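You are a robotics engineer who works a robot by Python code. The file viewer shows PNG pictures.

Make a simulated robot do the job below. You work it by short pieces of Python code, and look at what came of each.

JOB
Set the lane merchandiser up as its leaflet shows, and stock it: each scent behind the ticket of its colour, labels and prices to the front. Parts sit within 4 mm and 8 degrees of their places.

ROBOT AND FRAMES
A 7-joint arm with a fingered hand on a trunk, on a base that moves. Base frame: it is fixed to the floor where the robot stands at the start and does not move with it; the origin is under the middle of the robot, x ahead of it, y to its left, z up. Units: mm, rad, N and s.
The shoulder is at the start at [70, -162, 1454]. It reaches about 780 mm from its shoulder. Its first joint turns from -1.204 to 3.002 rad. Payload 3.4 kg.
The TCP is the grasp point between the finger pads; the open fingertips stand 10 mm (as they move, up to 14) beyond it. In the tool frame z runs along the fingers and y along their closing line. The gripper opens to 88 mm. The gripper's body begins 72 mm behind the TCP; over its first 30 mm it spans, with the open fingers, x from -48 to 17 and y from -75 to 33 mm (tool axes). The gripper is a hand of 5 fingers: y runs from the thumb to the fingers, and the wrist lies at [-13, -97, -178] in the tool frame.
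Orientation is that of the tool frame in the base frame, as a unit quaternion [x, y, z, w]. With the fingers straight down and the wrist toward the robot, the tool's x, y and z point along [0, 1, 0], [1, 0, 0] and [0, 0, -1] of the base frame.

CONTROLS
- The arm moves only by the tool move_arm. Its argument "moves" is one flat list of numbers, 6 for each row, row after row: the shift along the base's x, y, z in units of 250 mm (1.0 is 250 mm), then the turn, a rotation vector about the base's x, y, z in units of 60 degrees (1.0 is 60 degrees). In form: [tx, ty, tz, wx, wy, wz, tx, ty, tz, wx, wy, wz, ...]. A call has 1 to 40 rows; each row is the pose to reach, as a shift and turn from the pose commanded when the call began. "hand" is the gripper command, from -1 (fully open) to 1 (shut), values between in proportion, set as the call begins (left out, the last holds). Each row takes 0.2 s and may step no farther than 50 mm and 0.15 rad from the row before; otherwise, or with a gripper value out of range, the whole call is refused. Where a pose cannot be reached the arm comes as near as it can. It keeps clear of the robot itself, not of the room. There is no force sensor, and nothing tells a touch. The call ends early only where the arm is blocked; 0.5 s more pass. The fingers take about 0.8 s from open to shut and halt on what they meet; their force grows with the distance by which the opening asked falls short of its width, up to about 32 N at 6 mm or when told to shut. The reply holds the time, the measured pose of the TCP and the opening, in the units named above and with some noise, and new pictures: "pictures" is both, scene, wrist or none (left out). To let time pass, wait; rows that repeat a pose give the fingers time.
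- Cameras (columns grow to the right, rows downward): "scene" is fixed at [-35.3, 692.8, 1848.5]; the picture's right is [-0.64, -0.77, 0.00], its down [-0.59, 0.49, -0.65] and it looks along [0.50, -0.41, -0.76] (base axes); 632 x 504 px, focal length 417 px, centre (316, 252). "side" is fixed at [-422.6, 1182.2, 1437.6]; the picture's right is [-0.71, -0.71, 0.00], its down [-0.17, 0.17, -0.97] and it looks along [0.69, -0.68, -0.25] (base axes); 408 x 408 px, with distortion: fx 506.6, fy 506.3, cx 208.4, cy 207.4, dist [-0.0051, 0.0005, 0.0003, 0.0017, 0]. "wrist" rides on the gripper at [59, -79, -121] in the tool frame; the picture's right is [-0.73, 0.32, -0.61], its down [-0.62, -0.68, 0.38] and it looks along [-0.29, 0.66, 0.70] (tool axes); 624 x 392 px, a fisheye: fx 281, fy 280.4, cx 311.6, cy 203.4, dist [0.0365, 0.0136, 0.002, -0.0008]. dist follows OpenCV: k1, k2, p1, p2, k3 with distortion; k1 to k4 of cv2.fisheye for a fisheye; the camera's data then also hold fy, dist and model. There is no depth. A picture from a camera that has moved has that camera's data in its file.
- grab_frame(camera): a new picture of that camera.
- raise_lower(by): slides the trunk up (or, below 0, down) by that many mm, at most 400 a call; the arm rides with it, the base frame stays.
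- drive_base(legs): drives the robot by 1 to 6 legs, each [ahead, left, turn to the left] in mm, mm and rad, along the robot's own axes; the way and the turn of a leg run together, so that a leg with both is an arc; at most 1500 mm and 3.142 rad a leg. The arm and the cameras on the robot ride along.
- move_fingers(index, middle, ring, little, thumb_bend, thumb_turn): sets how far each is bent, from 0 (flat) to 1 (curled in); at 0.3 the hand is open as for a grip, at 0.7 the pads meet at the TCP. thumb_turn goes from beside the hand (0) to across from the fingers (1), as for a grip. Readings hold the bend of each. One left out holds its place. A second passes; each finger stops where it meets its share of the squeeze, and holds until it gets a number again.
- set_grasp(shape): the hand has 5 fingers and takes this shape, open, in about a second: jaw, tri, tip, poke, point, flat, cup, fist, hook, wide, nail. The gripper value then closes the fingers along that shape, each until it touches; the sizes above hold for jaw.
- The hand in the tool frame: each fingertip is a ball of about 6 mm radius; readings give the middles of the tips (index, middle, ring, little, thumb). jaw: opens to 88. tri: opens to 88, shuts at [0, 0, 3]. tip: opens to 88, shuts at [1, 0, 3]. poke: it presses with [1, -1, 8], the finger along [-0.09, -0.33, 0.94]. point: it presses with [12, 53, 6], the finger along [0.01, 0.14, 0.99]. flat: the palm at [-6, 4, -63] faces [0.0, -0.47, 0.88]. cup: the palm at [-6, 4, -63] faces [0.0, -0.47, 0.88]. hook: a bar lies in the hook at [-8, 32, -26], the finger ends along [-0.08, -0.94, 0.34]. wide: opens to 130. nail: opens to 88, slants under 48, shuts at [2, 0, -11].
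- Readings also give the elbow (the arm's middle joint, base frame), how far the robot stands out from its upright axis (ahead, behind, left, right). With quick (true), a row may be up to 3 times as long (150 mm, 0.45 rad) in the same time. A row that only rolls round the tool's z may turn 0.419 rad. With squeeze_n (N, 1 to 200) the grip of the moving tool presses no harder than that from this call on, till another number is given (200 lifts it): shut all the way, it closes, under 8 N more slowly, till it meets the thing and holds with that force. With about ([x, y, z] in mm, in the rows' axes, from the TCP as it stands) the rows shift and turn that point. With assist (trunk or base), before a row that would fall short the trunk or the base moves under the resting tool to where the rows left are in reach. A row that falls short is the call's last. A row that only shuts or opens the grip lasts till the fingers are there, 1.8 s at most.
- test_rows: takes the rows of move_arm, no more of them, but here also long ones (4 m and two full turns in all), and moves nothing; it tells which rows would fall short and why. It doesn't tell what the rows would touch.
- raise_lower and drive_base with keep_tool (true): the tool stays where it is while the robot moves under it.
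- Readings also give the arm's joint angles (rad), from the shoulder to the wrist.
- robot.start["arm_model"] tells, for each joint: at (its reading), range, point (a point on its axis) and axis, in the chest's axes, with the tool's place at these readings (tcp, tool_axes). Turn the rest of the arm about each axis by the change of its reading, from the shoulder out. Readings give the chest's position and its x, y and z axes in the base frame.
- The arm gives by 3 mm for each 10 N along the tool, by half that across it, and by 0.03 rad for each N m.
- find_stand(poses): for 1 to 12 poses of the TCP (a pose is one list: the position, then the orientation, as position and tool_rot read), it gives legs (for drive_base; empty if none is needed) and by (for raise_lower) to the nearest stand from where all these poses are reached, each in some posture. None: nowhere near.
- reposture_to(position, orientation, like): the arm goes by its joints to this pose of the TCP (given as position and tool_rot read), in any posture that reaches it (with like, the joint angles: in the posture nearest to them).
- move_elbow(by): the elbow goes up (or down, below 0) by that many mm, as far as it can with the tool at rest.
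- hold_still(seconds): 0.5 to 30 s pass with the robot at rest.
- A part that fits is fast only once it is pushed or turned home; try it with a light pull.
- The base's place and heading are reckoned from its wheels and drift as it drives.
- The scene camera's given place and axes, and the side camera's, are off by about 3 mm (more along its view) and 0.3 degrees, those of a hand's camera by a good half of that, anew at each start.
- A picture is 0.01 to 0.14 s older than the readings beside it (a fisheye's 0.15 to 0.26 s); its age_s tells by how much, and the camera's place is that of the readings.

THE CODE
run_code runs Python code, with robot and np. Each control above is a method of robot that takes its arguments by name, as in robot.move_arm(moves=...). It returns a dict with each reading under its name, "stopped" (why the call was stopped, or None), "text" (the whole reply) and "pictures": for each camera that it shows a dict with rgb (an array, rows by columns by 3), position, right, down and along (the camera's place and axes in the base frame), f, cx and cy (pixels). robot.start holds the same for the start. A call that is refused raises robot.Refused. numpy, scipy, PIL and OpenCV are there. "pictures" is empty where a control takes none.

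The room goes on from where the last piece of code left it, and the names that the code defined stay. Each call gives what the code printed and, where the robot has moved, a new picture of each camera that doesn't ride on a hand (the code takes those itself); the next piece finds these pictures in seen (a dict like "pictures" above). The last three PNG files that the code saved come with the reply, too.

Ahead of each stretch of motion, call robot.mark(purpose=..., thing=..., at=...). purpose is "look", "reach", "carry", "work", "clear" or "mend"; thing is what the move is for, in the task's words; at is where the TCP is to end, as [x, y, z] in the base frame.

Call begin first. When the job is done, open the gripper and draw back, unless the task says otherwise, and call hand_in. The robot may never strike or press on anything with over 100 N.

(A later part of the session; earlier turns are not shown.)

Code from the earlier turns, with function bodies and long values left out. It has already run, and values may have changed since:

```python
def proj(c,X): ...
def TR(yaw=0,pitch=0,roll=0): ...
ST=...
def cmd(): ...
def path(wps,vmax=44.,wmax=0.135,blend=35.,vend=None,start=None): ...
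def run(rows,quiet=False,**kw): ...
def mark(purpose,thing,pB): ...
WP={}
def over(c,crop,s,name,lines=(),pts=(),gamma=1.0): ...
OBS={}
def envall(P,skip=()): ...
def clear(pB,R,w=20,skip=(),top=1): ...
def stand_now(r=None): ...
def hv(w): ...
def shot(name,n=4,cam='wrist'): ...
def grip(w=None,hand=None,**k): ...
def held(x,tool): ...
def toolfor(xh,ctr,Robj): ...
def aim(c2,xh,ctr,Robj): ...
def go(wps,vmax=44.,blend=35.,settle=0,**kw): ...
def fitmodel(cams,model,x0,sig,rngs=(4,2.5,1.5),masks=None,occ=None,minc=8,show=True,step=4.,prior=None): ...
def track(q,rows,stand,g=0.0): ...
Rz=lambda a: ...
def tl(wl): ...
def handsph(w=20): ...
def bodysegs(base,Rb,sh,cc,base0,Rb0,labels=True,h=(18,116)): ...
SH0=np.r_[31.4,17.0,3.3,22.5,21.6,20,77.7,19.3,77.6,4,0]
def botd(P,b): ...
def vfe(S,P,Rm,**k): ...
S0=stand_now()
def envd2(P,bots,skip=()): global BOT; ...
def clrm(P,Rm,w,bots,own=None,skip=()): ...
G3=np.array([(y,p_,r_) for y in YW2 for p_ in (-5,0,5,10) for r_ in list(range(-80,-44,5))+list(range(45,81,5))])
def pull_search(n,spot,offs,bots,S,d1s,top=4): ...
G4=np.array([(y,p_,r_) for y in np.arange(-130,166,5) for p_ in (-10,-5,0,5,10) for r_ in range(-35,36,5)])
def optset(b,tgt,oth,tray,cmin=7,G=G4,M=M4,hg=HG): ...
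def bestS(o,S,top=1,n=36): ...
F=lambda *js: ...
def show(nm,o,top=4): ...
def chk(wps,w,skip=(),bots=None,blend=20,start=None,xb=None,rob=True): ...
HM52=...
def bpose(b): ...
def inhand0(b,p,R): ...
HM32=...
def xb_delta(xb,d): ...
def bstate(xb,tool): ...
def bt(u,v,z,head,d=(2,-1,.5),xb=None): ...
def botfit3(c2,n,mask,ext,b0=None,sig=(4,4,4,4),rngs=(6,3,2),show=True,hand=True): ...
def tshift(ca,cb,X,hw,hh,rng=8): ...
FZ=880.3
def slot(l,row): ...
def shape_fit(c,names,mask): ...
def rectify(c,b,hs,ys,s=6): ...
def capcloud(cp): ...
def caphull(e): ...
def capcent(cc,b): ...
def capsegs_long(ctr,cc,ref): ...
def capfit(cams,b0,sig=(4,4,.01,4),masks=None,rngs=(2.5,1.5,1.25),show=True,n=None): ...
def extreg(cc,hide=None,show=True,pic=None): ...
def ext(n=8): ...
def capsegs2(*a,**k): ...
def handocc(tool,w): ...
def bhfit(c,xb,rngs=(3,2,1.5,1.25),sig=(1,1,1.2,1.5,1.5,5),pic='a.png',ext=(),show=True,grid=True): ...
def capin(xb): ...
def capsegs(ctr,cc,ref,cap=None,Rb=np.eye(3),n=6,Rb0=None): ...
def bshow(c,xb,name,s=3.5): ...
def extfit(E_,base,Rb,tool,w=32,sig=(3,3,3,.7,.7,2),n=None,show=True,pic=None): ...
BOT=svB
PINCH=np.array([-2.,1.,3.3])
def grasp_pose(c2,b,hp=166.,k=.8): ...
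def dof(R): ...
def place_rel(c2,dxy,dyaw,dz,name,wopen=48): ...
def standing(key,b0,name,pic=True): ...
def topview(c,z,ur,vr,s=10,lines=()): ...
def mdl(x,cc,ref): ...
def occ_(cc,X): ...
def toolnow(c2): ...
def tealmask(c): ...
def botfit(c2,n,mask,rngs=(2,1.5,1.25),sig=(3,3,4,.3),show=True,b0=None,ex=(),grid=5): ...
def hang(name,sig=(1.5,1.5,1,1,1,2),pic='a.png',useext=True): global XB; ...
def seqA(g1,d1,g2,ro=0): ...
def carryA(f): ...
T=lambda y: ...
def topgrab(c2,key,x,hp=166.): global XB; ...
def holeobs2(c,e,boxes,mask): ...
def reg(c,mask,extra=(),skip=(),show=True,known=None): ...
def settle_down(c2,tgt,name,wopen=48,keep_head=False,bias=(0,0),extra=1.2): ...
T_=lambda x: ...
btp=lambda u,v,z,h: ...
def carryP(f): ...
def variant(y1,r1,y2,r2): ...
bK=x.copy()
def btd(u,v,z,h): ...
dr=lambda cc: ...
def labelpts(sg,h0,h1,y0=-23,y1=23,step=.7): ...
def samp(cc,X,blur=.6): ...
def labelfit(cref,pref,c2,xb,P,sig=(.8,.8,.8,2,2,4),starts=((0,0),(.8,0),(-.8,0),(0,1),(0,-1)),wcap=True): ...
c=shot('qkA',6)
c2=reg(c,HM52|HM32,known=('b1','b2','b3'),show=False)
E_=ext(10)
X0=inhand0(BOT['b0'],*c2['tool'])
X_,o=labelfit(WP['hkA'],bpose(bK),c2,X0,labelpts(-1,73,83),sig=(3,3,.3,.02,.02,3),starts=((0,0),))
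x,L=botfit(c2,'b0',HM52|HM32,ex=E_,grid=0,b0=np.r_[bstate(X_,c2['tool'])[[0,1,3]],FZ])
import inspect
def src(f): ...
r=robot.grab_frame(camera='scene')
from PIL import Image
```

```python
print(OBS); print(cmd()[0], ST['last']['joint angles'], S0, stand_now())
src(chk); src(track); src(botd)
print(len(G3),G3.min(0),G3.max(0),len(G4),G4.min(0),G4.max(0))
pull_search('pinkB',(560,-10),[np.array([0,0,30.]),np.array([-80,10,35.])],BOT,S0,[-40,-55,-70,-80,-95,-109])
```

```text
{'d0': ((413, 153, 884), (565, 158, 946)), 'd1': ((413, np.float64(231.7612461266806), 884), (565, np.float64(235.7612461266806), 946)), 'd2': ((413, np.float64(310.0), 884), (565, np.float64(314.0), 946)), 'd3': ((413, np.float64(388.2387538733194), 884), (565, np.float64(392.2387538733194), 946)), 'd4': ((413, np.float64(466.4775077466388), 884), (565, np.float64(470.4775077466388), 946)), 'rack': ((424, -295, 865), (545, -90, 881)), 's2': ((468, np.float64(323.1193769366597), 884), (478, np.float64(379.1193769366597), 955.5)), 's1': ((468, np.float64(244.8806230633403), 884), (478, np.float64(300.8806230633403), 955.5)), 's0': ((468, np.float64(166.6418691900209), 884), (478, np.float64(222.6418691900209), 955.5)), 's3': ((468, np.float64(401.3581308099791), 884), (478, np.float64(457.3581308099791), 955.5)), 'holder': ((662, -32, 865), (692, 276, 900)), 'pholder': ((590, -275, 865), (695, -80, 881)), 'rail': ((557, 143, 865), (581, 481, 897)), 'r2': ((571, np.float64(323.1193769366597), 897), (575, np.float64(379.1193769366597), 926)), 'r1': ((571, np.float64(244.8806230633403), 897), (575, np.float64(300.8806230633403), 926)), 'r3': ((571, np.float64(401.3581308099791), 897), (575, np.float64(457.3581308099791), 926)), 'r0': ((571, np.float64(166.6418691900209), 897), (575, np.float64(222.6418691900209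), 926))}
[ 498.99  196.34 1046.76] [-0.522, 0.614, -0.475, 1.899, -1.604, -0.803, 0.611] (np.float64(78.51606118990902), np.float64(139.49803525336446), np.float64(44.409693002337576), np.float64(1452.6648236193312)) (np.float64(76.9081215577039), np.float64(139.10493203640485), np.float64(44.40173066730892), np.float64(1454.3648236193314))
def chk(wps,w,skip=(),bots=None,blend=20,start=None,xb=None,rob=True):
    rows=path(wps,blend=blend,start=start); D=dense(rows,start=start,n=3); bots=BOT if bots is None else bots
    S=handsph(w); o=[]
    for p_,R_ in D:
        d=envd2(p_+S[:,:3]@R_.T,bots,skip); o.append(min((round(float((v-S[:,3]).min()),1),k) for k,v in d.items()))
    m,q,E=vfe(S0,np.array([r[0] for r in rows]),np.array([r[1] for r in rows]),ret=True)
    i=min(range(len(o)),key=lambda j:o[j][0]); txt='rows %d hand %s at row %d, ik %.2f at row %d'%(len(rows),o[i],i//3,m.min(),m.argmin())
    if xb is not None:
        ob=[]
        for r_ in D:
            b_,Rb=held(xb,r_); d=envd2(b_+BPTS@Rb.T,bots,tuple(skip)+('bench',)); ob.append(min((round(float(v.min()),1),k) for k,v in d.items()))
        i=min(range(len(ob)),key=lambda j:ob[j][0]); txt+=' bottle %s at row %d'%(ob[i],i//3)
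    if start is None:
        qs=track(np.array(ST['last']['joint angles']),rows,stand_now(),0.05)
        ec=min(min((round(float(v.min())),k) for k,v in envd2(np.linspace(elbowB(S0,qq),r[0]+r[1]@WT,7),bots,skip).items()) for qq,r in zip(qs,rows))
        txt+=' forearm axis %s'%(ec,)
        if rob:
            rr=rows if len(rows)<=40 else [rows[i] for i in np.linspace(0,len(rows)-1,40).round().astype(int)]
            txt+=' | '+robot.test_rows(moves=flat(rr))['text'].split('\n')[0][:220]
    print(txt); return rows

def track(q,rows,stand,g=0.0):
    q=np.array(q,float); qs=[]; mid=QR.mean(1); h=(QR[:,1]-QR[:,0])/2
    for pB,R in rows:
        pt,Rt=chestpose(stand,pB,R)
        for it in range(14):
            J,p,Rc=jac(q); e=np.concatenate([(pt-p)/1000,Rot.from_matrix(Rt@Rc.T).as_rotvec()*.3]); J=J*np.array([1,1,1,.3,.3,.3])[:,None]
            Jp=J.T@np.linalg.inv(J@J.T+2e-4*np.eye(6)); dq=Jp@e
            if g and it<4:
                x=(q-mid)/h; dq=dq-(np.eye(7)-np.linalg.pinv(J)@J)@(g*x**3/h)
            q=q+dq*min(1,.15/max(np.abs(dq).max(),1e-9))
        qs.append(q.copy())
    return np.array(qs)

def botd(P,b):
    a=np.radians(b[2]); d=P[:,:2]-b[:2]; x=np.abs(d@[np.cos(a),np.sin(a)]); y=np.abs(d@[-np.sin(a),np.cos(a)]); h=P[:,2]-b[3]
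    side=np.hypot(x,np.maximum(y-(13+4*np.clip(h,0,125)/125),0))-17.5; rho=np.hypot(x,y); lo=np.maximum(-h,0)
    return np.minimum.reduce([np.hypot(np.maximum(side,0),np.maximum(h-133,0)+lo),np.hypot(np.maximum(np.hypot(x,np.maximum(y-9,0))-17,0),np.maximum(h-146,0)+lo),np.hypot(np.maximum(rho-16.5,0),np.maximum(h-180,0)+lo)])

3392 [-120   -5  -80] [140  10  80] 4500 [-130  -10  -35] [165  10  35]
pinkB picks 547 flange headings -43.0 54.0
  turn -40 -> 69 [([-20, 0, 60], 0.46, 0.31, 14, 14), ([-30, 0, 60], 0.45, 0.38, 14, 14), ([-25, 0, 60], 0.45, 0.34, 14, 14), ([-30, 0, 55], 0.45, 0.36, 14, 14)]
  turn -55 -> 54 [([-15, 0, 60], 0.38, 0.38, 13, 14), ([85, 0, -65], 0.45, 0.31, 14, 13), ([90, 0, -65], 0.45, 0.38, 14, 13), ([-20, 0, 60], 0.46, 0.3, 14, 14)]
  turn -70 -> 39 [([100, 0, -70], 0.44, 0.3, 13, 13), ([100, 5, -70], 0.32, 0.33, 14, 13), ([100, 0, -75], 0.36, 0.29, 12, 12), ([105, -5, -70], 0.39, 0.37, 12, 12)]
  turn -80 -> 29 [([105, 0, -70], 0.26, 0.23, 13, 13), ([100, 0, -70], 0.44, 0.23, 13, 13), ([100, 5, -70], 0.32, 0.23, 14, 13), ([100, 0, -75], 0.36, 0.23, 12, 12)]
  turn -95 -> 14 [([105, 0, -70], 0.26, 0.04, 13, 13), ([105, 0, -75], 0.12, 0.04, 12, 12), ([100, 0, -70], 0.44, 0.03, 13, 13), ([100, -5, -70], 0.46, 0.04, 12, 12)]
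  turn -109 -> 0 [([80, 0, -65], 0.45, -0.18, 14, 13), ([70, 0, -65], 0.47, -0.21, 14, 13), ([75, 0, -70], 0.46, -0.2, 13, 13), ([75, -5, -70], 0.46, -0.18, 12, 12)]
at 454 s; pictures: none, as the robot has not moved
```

```python
tray={k:BOT[k] for k in ('b0','b1','b2','b3')}; oth={k:BOT[k] for k in ('yellowA','greenA','purpleB')}
for spot in [(560,0),(545,40)]:
  for h in (30,40,50,60,70):
    o=optset(np.array([spot[0],spot[1],h,864.5]),slot(0,'f'),oth,tray,cmin=6); show(str((spot,h)),o,5)
```

```text
((560, 0), 30) 665 [(0.21, [100, 0, -5], 11), (0.21, [90, 0, 0], 10), (0.21, [105, 0, -15], 12), (0.22, [95, -5, -5], 11), (0.21, [95, 5, 0], 11)]
((560, 0), 40) 607 [(0.19, [115, 0, -15], 12), (0.18, [105, 0, 0], 11), (0.21, [100, 0, -5], 8), (0.18, [110, 0, -10], 11), (0.19, [115, -5, -15], 12)]
((560, 0), 50) 546 [(0.16, [120, 0, -10], 11), (0.18, [105, 0, 0], 7), (0.17, [120, -5, -10], 11), (0.16, [130, 0, -25], 11), (0.18, [110, -5, -5], 9)]
((560, 0), 60) 482 [(0.14, [125, -5, -5], 11), (0.16, [120, 0, -10], 7), (0.17, [120, -5, -10], 7), (0.15, [125, -10, -5], 11), (0.13, [140, 0, -25], 11)]
((560, 0), 70) 418 [(0.13, [135, -10, -10], 10), (0.13, [125, 0, -5], 6), (0.12, [135, -5, -10], 9), (0.14, [125, -5, -5], 6), (0.11, [145, -10, -15], 11)]
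((545, 40), 30) 720 [(0.26, [100, 5, -5], 11), (0.26, [95, 0, -5], 10), (0.25, [100, 0, 0], 11), (0.25, [105, 0, -10], 12), (0.25, [90, 0, 0], 10)]
((545, 40), 40) 665 [(0.25, [100, 0, 0], 10), (0.23, [110, 0, -5], 11), (0.23, [115, 0, -10], 12), (0.23, [105, 0, 5], 10), (0.24, [105, -5, -5], 11)]
((545, 40), 50) 610 [(0.21, [125, 0, -15], 12), (0.21, [120, 0, -5], 11), (0.23, [110, -5, 0], 9), (0.2, [115, 0, 0], 11), (0.23, [105, 0, 5], 8)]
((545, 40), 60) 549 [(0.18, [130, 0, -10], 11), (0.21, [120, 0, -5], 8), (0.19, [125, -5, 0], 11), (0.19, [125, 0, 0], 9), (0.18, [135, 0, -15], 12)]
((545, 40), 70) 479 [(0.17, [140, 0, -10], 11), (0.19, [125, 0, 0], 7), (0.17, [135, -5, -5], 11), (0.19, [125, -5, 0], 7), (0.18, [145, -5, -20], 10)]
at 454 s; pictures: none, as the robot has not moved
```

```python
p0,R0=cmd(); b=BOT['pinkB']; Rg=TR(100,0,-68)
pg=np.array([b[0],b[1],b[3]+165.5])-Rg@PINCH; print(PINCH,pg)
ph=pg-Rg[:,2]*38+[0,0,4]
wps=[(p0+[-14,0,22],R0,20),(p0+[-14,-10,48],R0),(np.array([540,40,1080.]),TR(96,1,-73)),(ph-Rg[:,2]*35+[0,6,0],Rg),(ph,Rg)]
rows=chk(wps,50,blend=25)
rows=chk(wps,50,blend=25,skip=('b0',))
print([clear(r[0],r[1],50) for r in rows])
chk([(pg,Rg)],52,start=(ph,Rg),skip=('pinkB',))
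print(clear(pg,Rg,52,top=4))
```

```text
[-2.   1.   3.3] [ 718.25  -63.44 1029.38]
rows 12 hand (7.5, 'b0') at row 0, ik 0.27 at row 4 forearm axis (122, 'shelf') | every row is in reach
rows 12 hand (21.0, 'b1') at row 0, ik 0.27 at row 4 forearm axis (122, 'shelf') | every row is in reach
[(8.3, 'b0'), (10.4, 'b0'), (19.2, 'b0'), (22.3, 'b0'), (55.5, 'b0'), (83.9, 'purpleB'), (80.9, 'purpleB'), (86.0, 'shelf'), (62.5, 'shelf'), (48.1, 'pinkB'), (30.4, 'pinkB'), (23.3, 'pinkB')]
rows 3 hand (45.2, 'shelf') at row 2, ik 0.45 at row 2
[(7.0, 'pinkB'), (45.2, 'shelf'), (52.8, 'wall'), (57.1, 'leaflet')]
at 454 s; pictures: scene, side
```

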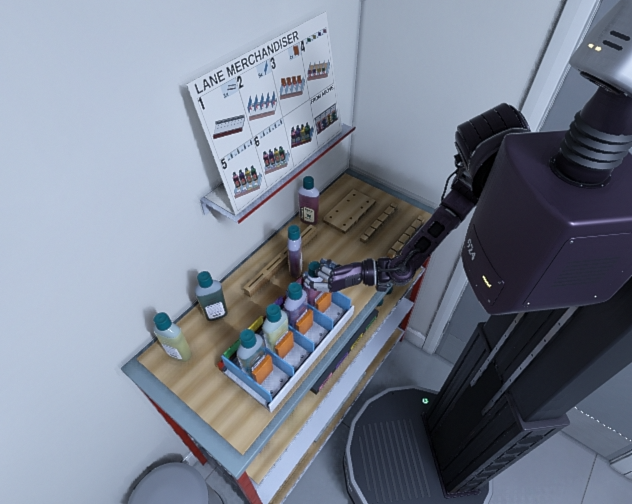

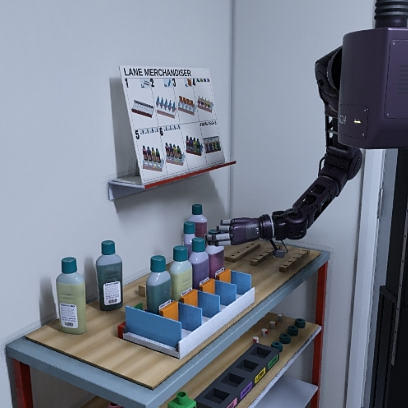

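```python
rows=path(wps,blend=25)
mark('clear','back rose bottle',rows[3][0]); 
mark('reach','front rose bottle',pg)
run(rows+[rows[-1]],hand=hv(52))
c=shot('pinkB_h',6)
print(c['tool'][0]-c['cmd'][0], ST['last']['joint angles'])
Image.fromarray(c['rgb'].astype(np.uint8)).resize((1248,784),Image.LANCZOS).save('a.png')
```

```text
t 457.8 p [ 682.4  -69.5 1047.7] err [-1.2  0.   0. ] rot err [0.2  0.07 0.26] grip 51.5 stopped None
   q [-0.59  1.29 -0.58  1.09 -2.11 -1.03  2.21] elbow [ 418. -160. 1358.] chest [  78.  138. 1456.]
[ 0.    0.69 -0.38] [-0.593, 1.293, -0.583, 1.091, -2.112, -1.033, 2.208]
at 458 s; pictures: scene, side, a.png
```

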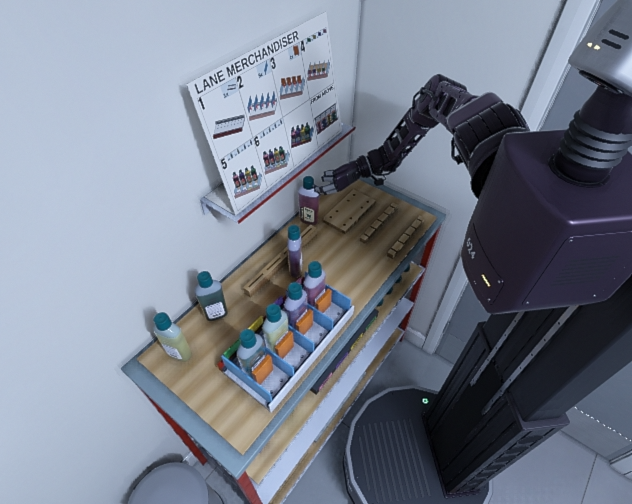

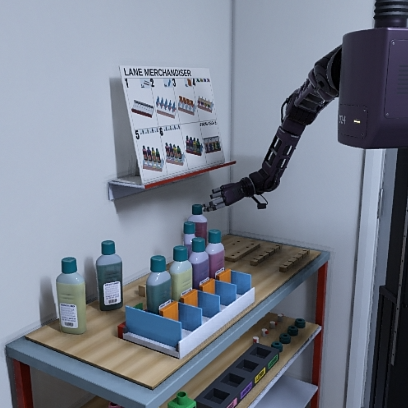

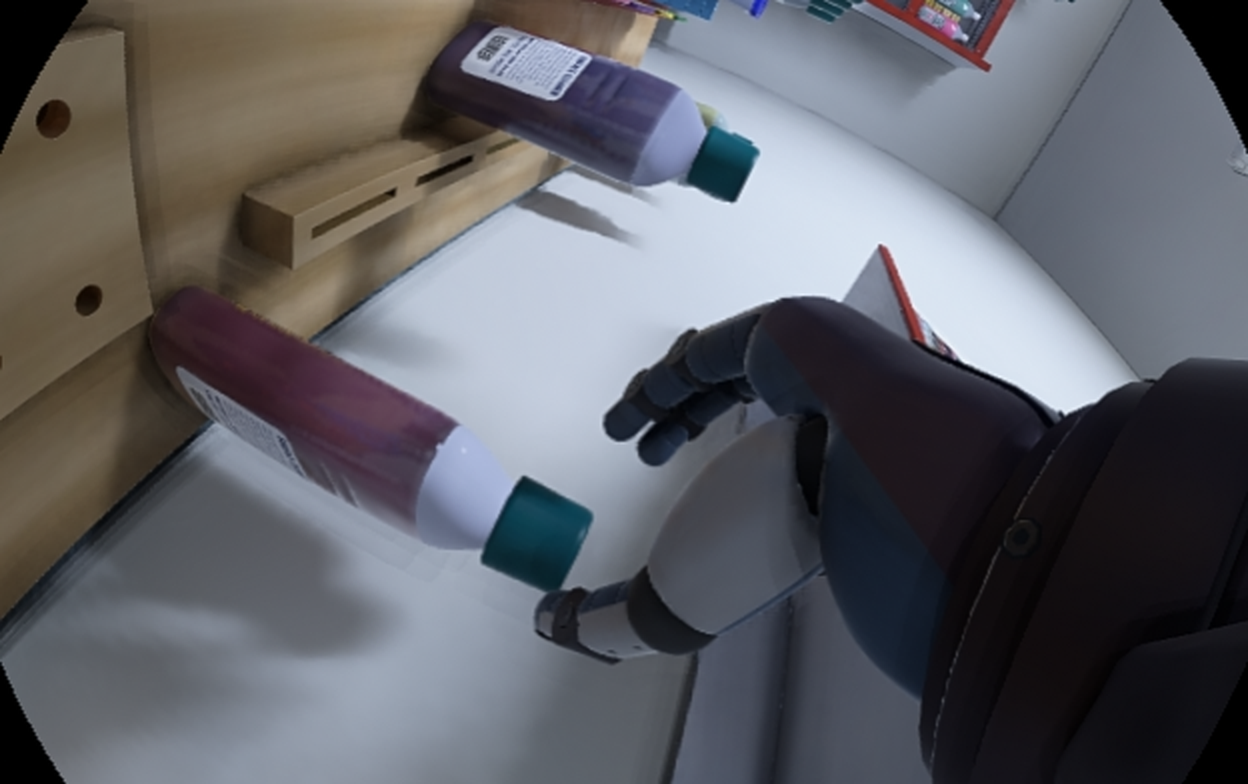

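```python
E_=ext(10)
b0=BOT['pinkB']+[0,0,0,3]
x,L=botfit(c,'pinkB',HM52,sig=(3,3,4,3),b0=b0); print(x)
s=extfit(E_,*bpose(BOT['pinkB']),c['tool'],w=52,sig=(3,3,.3,.01,.01,4),n='pinkB',pic='c.png'); print(s)
uv=proj(c,bpose(x)[0]+[0,0,100]).round().astype(int); over(c,(max(uv[0]-140,0),max(uv[1]-115,0),uv[0]+140,uv[1]+115),4,'a.png',lines=L,gamma=.8)
xp,Lp=botfit(c,'purpleB',HM52,sig=(3,3,4,3),b0=BOT['purpleB']+[0,0,0,3]); print(xp,BOT['purpleB'])
```

```text
fit n [127] med|r| [0.17] sd [0.26 0.18 0.12 0.1 ]
[725.72 -56.99 107.22 867.82]
   fit n [58, 19] med|r| [0.39, 0.29] sd [0.47 0.54 0.27 0.01 0.01 1.19]
[722.31 -61.96 864.21 106.42   0.     0.  ]
   fit n [98] med|r| [0.25] sd [0.12 0.54 0.23 0.15]
[631.92 127.85  33.37 866.33] [628.93 121.5   32.87 864.5 ]
at 458 s; pictures: c.png, a.png
```

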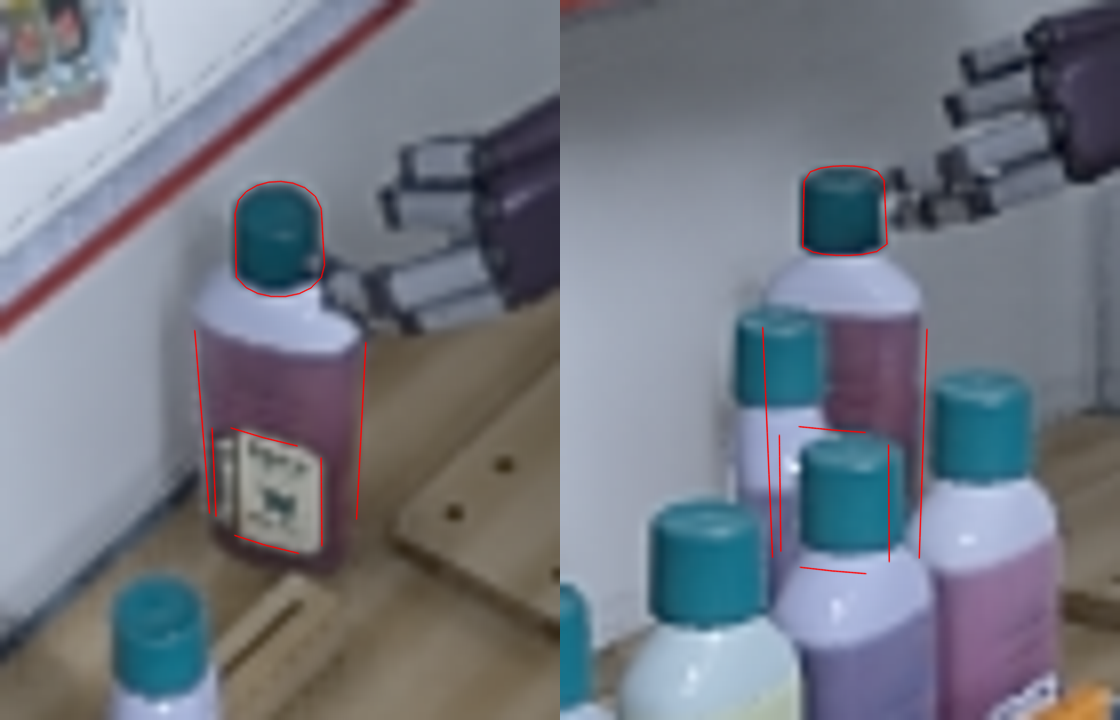

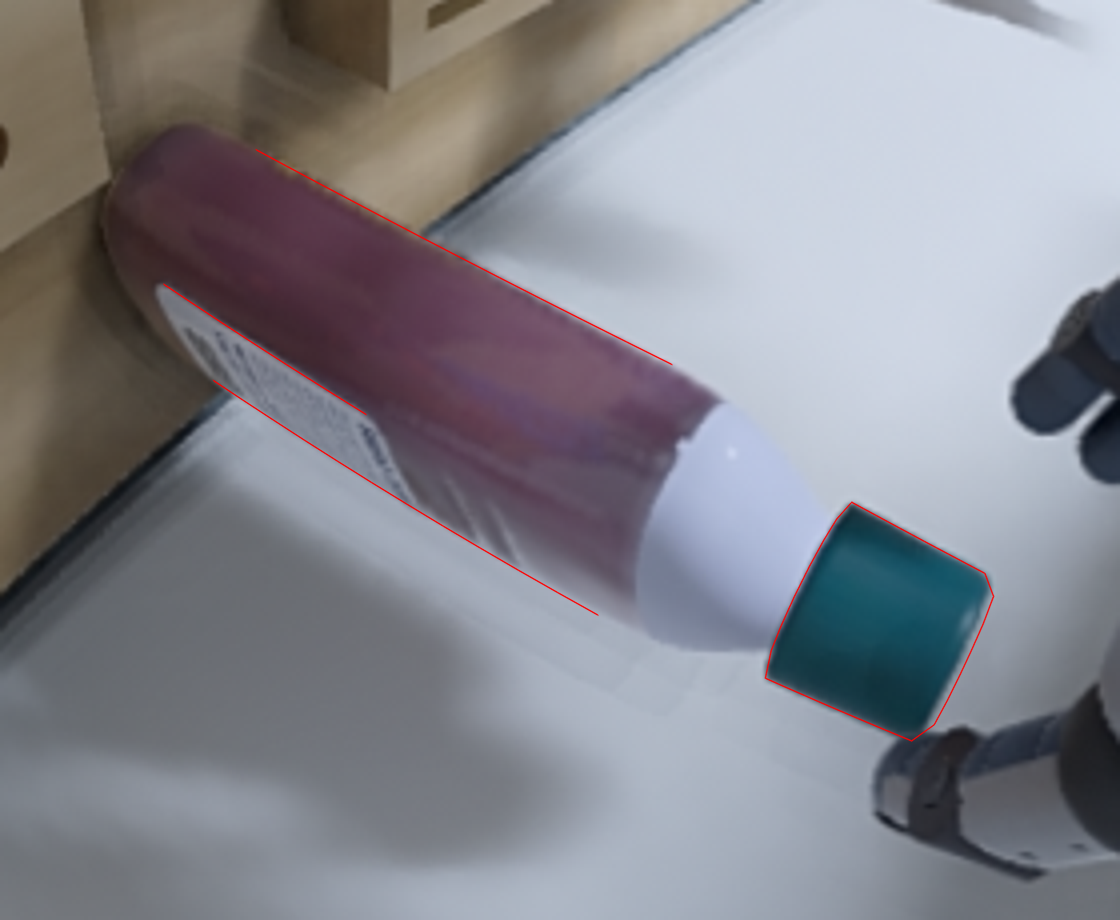

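```python
pg,Rg=grasp_pose(c,x,hp=165.5); print(pg)
XBt=inhand0(x,pg-(c['cmd'][0]-c['tool'][0])*.8,c['tool'][1]); print(capin(XBt))
bots={k:v for k,v in BOT.items() if k!='pinkB'}
def side_at(u,v,z,head): return toolfor(XBt,[u,v,z],Rz(head))
for spot,hd in [((552,25),37),((560,10),37),((545,35),35),((545,35),42)]:
    wp=[(pg+[-2,0,26],Rg,16),side_at(680,-64,900,100),side_at(610,-45,900,75),side_at(spot[0],spot[1],890,hd),side_at(spot[0],spot[1],874,hd)+(14,)]
    rows=chk(wp,32,bots=bots,start=(pg,Rg),xb=XBt)
    print(tl([(pg,Rg)]+rows))
    print(clear(*side_at(spot[0],spot[1],866,hd),52,skip=('pinkB',),top=3), side_at(spot[0],spot[1],866,hd)[0])
```

```text
[ 722.14  -59.19 1033.  ]
[-2.5  1.   3.1]
rows 14 hand (25.1, 'shelf') at row 1, ik 0.25 at row 12 bottle (6.5, 'holder') at row 4
every row is in reach
[(59.6, 'purpleB'), (63.0, 'd0'), (63.5, 'b0')] [ 549.24   27.81 1030.88]
rows 14 hand (25.1, 'shelf') at row 1, ik 0.29 at row 12 bottle (6.5, 'holder') at row 4
every row is in reach
[(63.6, 'purpleB'), (70.5, 'd0'), (74.0, 'b0')] [ 557.24   12.81 1030.88]
rows 14 hand (25.1, 'shelf') at row 1, ik 0.19 at row 12 bottle (6.5, 'holder') at row 4
every row is in reach
[(53.3, 'b0'), (57.5, 'd0'), (58.5, 'purpleB')] [ 542.34   37.9  1030.88]
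rows 13 hand (25.1, 'shelf') at row 1, ik 0.34 at row 12 bottle (6.5, 'holder') at row 4
every row is in reach
[(59.7, 'b0'), (62.1, 'purpleB'), (68.2, 'd0')] [ 542.01   37.56 1030.88]
at 458 s; pictures: scene, side
```

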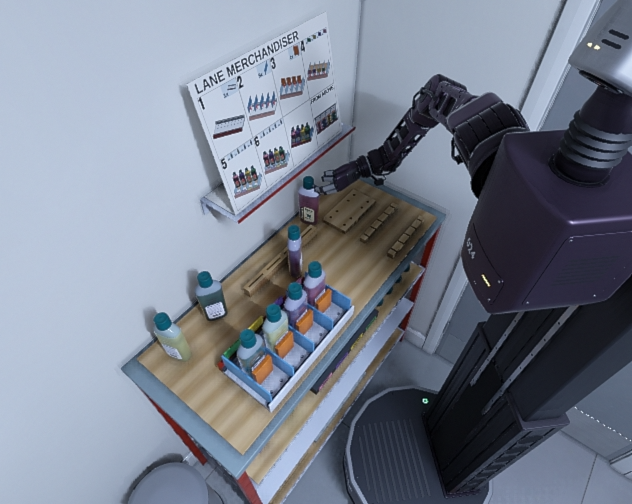

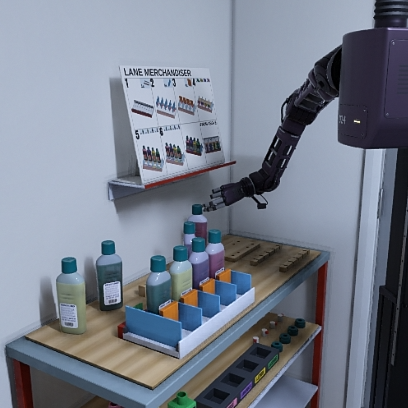

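```python
mark('reach','front rose bottle',pg)
go([(pg-Rg[:,2]*14,Rg,18),(pg,Rg,9)],blend=4,settle=1)
tp=toolnow(c); XB=inhand0(x,*tp); print('cap in tool',capin(XB)); XPINK=x.copy(); cPINK=c
BOT.pop('pinkB')
grip(hand=1,squeeze_n=20)
c1=shot('pinkB_g',4)
b_,Rb=held(XB,c1['tool'])
L=[[s[0],s[1]] for s in bodysegs(b_,Rb,SH0,c1,b_,Rb)+capsegs(b_,c1,b_,Rb=Rb)]
uv=proj(c1,b_+[0,0,100]).round().astype(int); over(c1,(max(uv[0]-160,0),max(uv[1]-115,0),uv[0]+160,uv[1]+115),4,'a.png',lines=L,gamma=.8)
```

```text
t 459.0 p [ 722.5  -57.6 1032.6] err [ 0.4  1.6 -0.4] rot err [0.2  0.07 0.26] grip 51.5 stopped None
   q [-0.27  1.18 -0.69  0.82 -2.37 -0.99  2.42] elbow [ 423. -136. 1319.] chest [  78.  138. 1456.]
cap in tool [-2.3 -0.5  1.2]
   tips [[7.1, 19.7, 2.9], [-7.1, 17.8, 2.7], [-21.3, -5.7, -47.7], [-29.6, -7.5, -52.9], [-0.4, -22.0, 2.1]] bend [0.58, 0.59, 0.96, 0.97, 0.56, 1.0] w 27.8
at 461 s; pictures: scene, side, a.png
```

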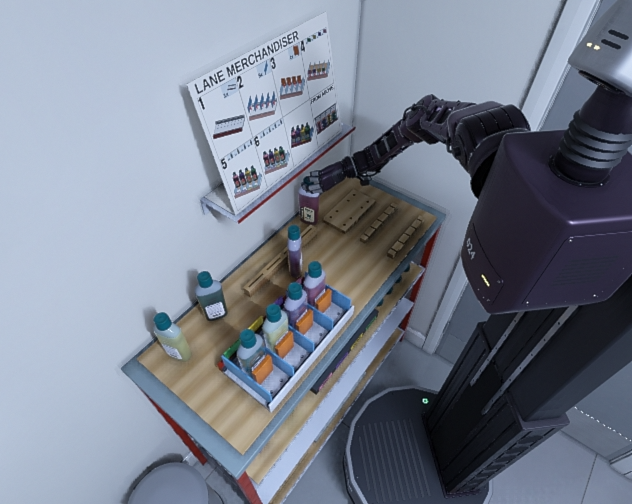

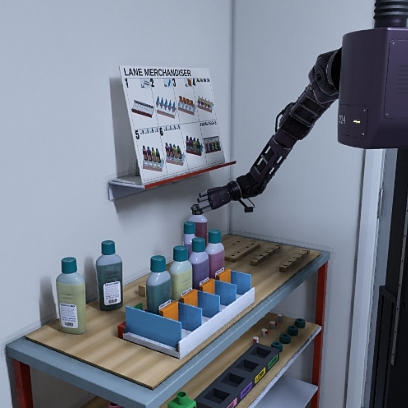

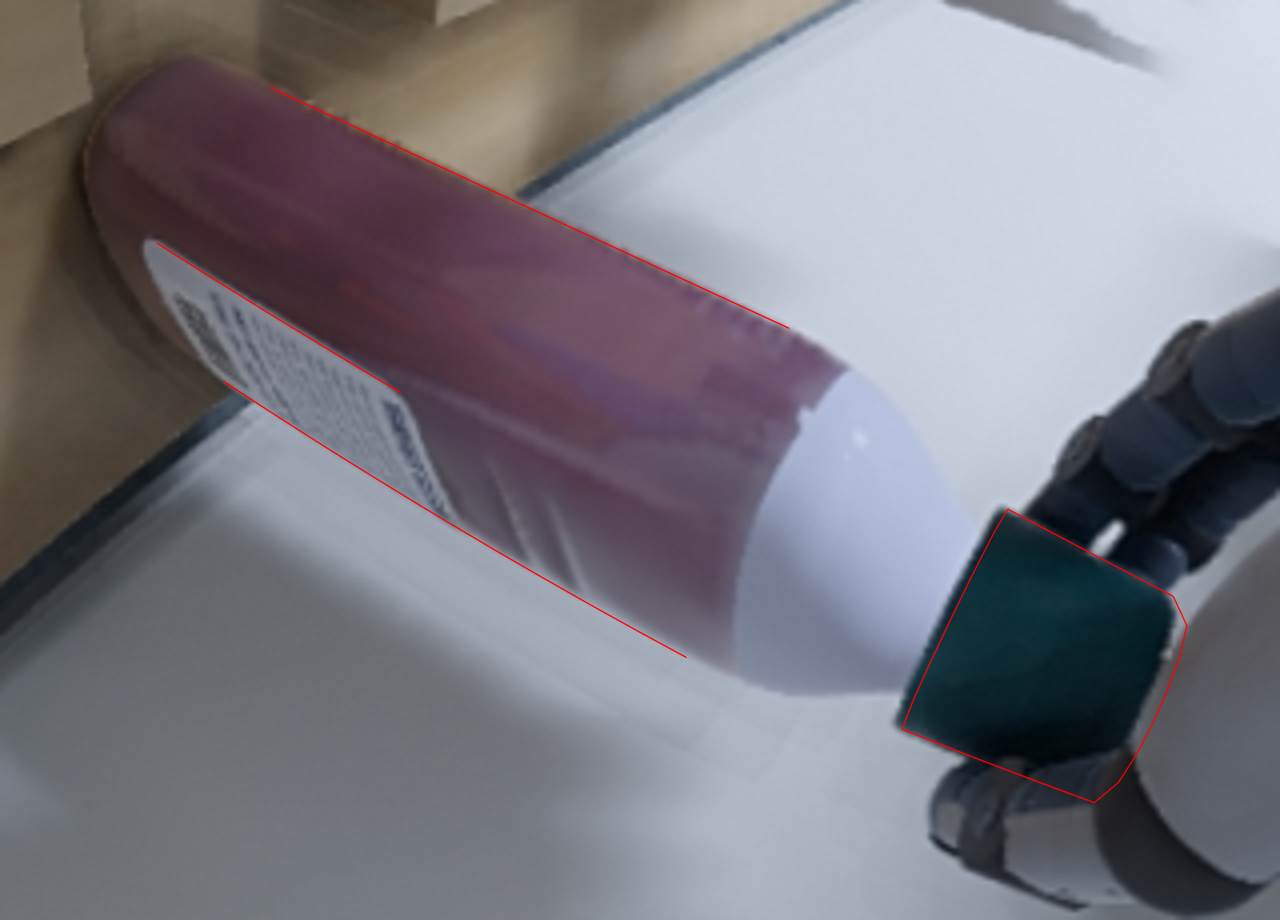

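```python
def side_at(u,v,z,head): return toolfor(XB,[u,v,z],Rz(head))
p0,R0=cmd(); spot=(548,30); hd=39
wp=[(p0+[0,0,8],R0,8),(p0+[-2,-1,27],R0,16),side_at(680,-66,903,100),side_at(612,-50,902,76),side_at(spot[0],spot[1],892,hd),side_at(spot[0],spot[1],874,hd)+(14,)]
rows=chk(wp,32,xb=XB,blend=14)
mark('carry','front rose bottle',wp[-1][0])
run(rows+[rows[-1]])
c=shot('pinkB_c',6); E_=ext(10)
b_,Rb=held(XB,c['tool']); print(bstate(XB,c['tool']))
X_=bhfit(c,XB,grid=False,rngs=(3,2,1.5,1.25),sig=(1.5,1.5,1.5,1.5,1.5,2),pic='a.png',show=True); print(bstate(X_,c['tool']),capin(X_))
s=extfit(E_,*held(X_,c['tool']),c['tool'],w=32,sig=(4,4,4,.5,.5,2),pic='c.png'); print(s)
```

```text
rows 15 hand (23.4, 'shelf') at row 2, ik 0.29 at row 13 bottle (5.4, 'pholder') at row 0 forearm axis (87, 'shelf') | every row is in reach
t 464.2 p [ 546.2   31.4 1039.8] err [-1.1 -0.5  1.4] rot err [ 0.01  0.06 -0.01] grip 0.1 stopped None
   q [-0.51  0.44 -0.14  1.96 -0.99 -1.35  0.38] elbow [ 250. -100. 1193.] chest [  78.  139. 1453.]
[547.19  30.96 874.7   39.03   0.13  -0.08]
   fit n [22] med|r| [0.29] sd [0.66 1.14 1.48 0.65 0.37 0.47]
   change in hand [ 0.57  0.04 -0.11 -0.56  0.05 -0.82]
[548.51  29.99 874.6   38.21  -0.18   0.39] [-2.2  0.1  1.2]
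   fit n [18, 7] med|r| [0.53, 0.33] sd [2.1  3.29 4.   0.48 0.45 1.63]
[548.02  27.76 874.61  39.49   0.     0.55]
at 464 s; pictures: scene, side, a.png, c.png
```

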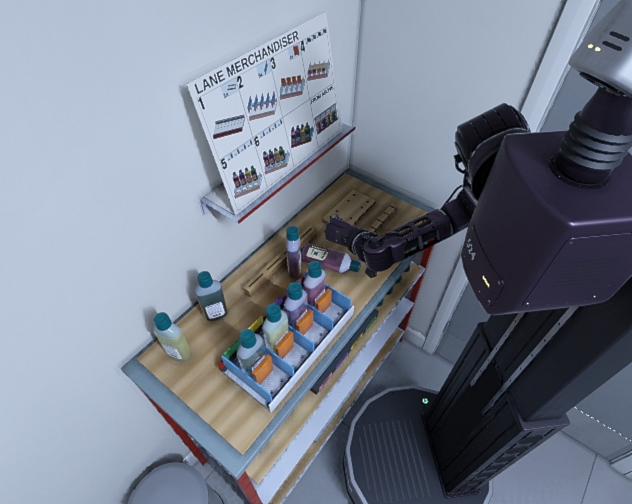

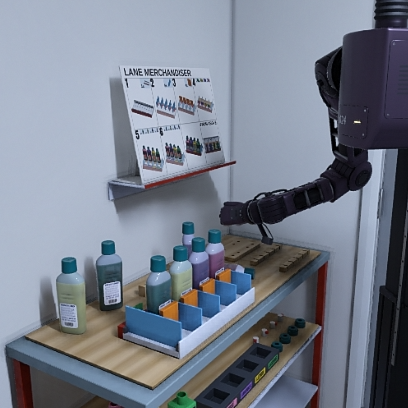

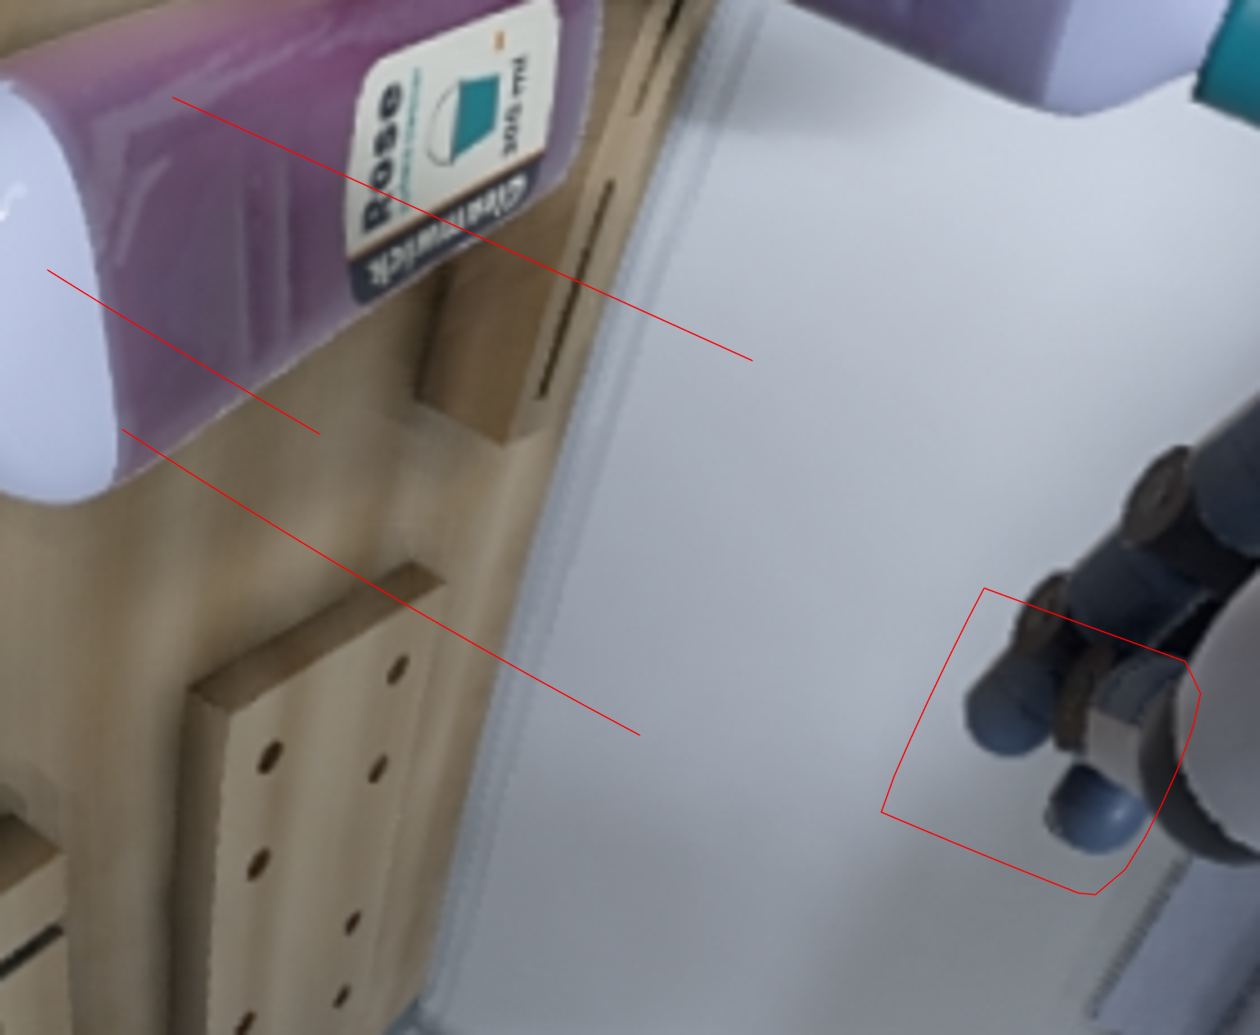

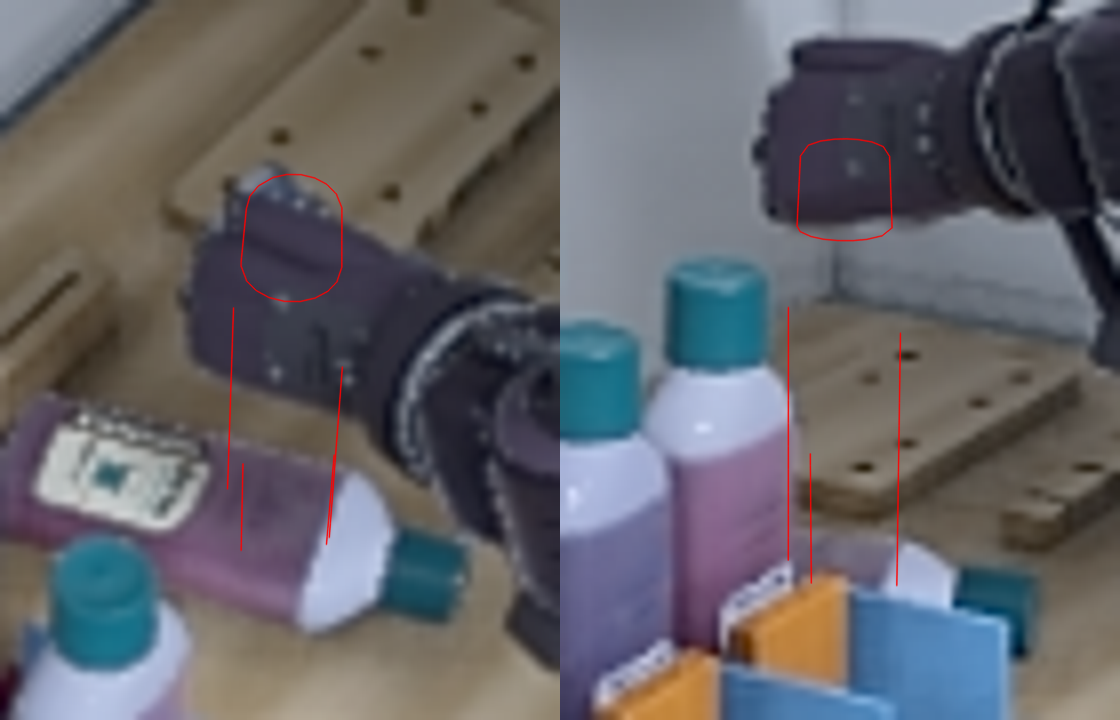

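```python
cF=c
Image.fromarray(c['rgb'].astype(np.uint8)).resize((1248,784),Image.LANCZOS).save('a.png')
im=Image.fromarray(E_[0]['rgb'].astype(np.uint8)).crop((260,190,420,320)).resize((1280,1040),Image.LANCZOS); im.save('b.png')
for k in ('purpleB','b0','b1'):
    print(k,BOT[k],extfit(E_,*bpose(BOT[k]),c['tool'],w=2,sig=(3,3,.3,.01,.01,4),n=k,show=False))
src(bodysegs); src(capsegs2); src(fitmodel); print(SH0); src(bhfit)
```

```text
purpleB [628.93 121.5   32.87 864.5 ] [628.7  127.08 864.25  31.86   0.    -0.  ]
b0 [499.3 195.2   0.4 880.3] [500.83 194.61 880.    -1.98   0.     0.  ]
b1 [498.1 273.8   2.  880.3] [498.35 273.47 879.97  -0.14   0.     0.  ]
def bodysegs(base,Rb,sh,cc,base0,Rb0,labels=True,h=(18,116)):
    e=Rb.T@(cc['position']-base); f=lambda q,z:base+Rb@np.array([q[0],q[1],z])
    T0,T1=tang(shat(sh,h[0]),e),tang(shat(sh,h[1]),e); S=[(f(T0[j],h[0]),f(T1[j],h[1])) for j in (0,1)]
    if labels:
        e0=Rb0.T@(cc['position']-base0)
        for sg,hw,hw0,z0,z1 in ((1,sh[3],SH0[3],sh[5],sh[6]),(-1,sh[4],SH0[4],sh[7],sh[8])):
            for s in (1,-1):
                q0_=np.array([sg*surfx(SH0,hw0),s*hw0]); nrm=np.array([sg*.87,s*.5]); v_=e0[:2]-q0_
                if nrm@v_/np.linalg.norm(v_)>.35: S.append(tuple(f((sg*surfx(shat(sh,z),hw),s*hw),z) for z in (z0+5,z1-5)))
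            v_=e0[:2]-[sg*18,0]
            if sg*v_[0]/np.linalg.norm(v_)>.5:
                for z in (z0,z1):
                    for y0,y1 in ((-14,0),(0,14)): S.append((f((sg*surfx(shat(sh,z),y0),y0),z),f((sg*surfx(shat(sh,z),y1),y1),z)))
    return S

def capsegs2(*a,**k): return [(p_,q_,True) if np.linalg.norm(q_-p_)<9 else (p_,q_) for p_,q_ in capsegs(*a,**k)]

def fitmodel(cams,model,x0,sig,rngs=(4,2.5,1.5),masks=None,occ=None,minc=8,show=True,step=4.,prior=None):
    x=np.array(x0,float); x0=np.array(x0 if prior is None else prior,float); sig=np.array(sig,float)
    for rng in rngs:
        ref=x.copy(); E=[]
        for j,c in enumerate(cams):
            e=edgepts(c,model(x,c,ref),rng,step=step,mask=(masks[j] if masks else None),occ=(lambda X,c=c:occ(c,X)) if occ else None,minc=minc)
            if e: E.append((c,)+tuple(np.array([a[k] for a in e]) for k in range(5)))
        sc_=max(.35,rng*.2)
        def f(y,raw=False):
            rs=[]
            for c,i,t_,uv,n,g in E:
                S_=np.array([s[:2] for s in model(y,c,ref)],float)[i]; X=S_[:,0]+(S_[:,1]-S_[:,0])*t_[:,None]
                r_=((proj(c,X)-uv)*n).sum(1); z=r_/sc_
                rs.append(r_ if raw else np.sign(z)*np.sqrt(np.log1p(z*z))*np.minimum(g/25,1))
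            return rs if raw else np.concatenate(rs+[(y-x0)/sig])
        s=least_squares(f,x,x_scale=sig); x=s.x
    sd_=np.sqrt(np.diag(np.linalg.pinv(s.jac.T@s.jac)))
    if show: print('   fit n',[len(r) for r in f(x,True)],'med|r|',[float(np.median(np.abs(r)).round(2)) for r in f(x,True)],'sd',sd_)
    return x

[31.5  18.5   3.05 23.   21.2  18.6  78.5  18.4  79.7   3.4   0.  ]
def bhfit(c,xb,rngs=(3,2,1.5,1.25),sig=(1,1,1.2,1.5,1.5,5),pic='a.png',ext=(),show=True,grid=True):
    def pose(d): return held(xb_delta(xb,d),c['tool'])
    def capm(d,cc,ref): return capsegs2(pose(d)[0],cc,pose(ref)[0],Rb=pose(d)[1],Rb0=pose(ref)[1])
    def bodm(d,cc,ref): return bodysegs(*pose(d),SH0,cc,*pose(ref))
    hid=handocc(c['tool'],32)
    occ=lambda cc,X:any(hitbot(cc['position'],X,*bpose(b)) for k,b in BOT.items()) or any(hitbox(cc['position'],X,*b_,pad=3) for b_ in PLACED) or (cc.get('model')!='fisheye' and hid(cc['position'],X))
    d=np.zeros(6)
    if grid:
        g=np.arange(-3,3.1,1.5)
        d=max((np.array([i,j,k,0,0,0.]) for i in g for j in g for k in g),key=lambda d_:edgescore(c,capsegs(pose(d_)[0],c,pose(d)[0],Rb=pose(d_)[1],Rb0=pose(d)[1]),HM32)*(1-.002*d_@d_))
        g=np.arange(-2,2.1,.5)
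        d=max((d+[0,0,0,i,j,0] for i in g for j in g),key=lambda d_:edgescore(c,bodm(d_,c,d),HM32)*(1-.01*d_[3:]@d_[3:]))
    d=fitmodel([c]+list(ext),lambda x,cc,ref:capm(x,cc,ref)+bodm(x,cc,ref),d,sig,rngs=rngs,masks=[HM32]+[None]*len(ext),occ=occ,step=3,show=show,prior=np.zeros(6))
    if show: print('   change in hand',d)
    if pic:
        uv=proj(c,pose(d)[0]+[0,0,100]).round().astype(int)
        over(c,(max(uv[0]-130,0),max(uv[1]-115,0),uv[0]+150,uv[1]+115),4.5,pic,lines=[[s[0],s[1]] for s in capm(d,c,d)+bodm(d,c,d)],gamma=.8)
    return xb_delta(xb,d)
at 464 s; pictures: a.png, b.png
```

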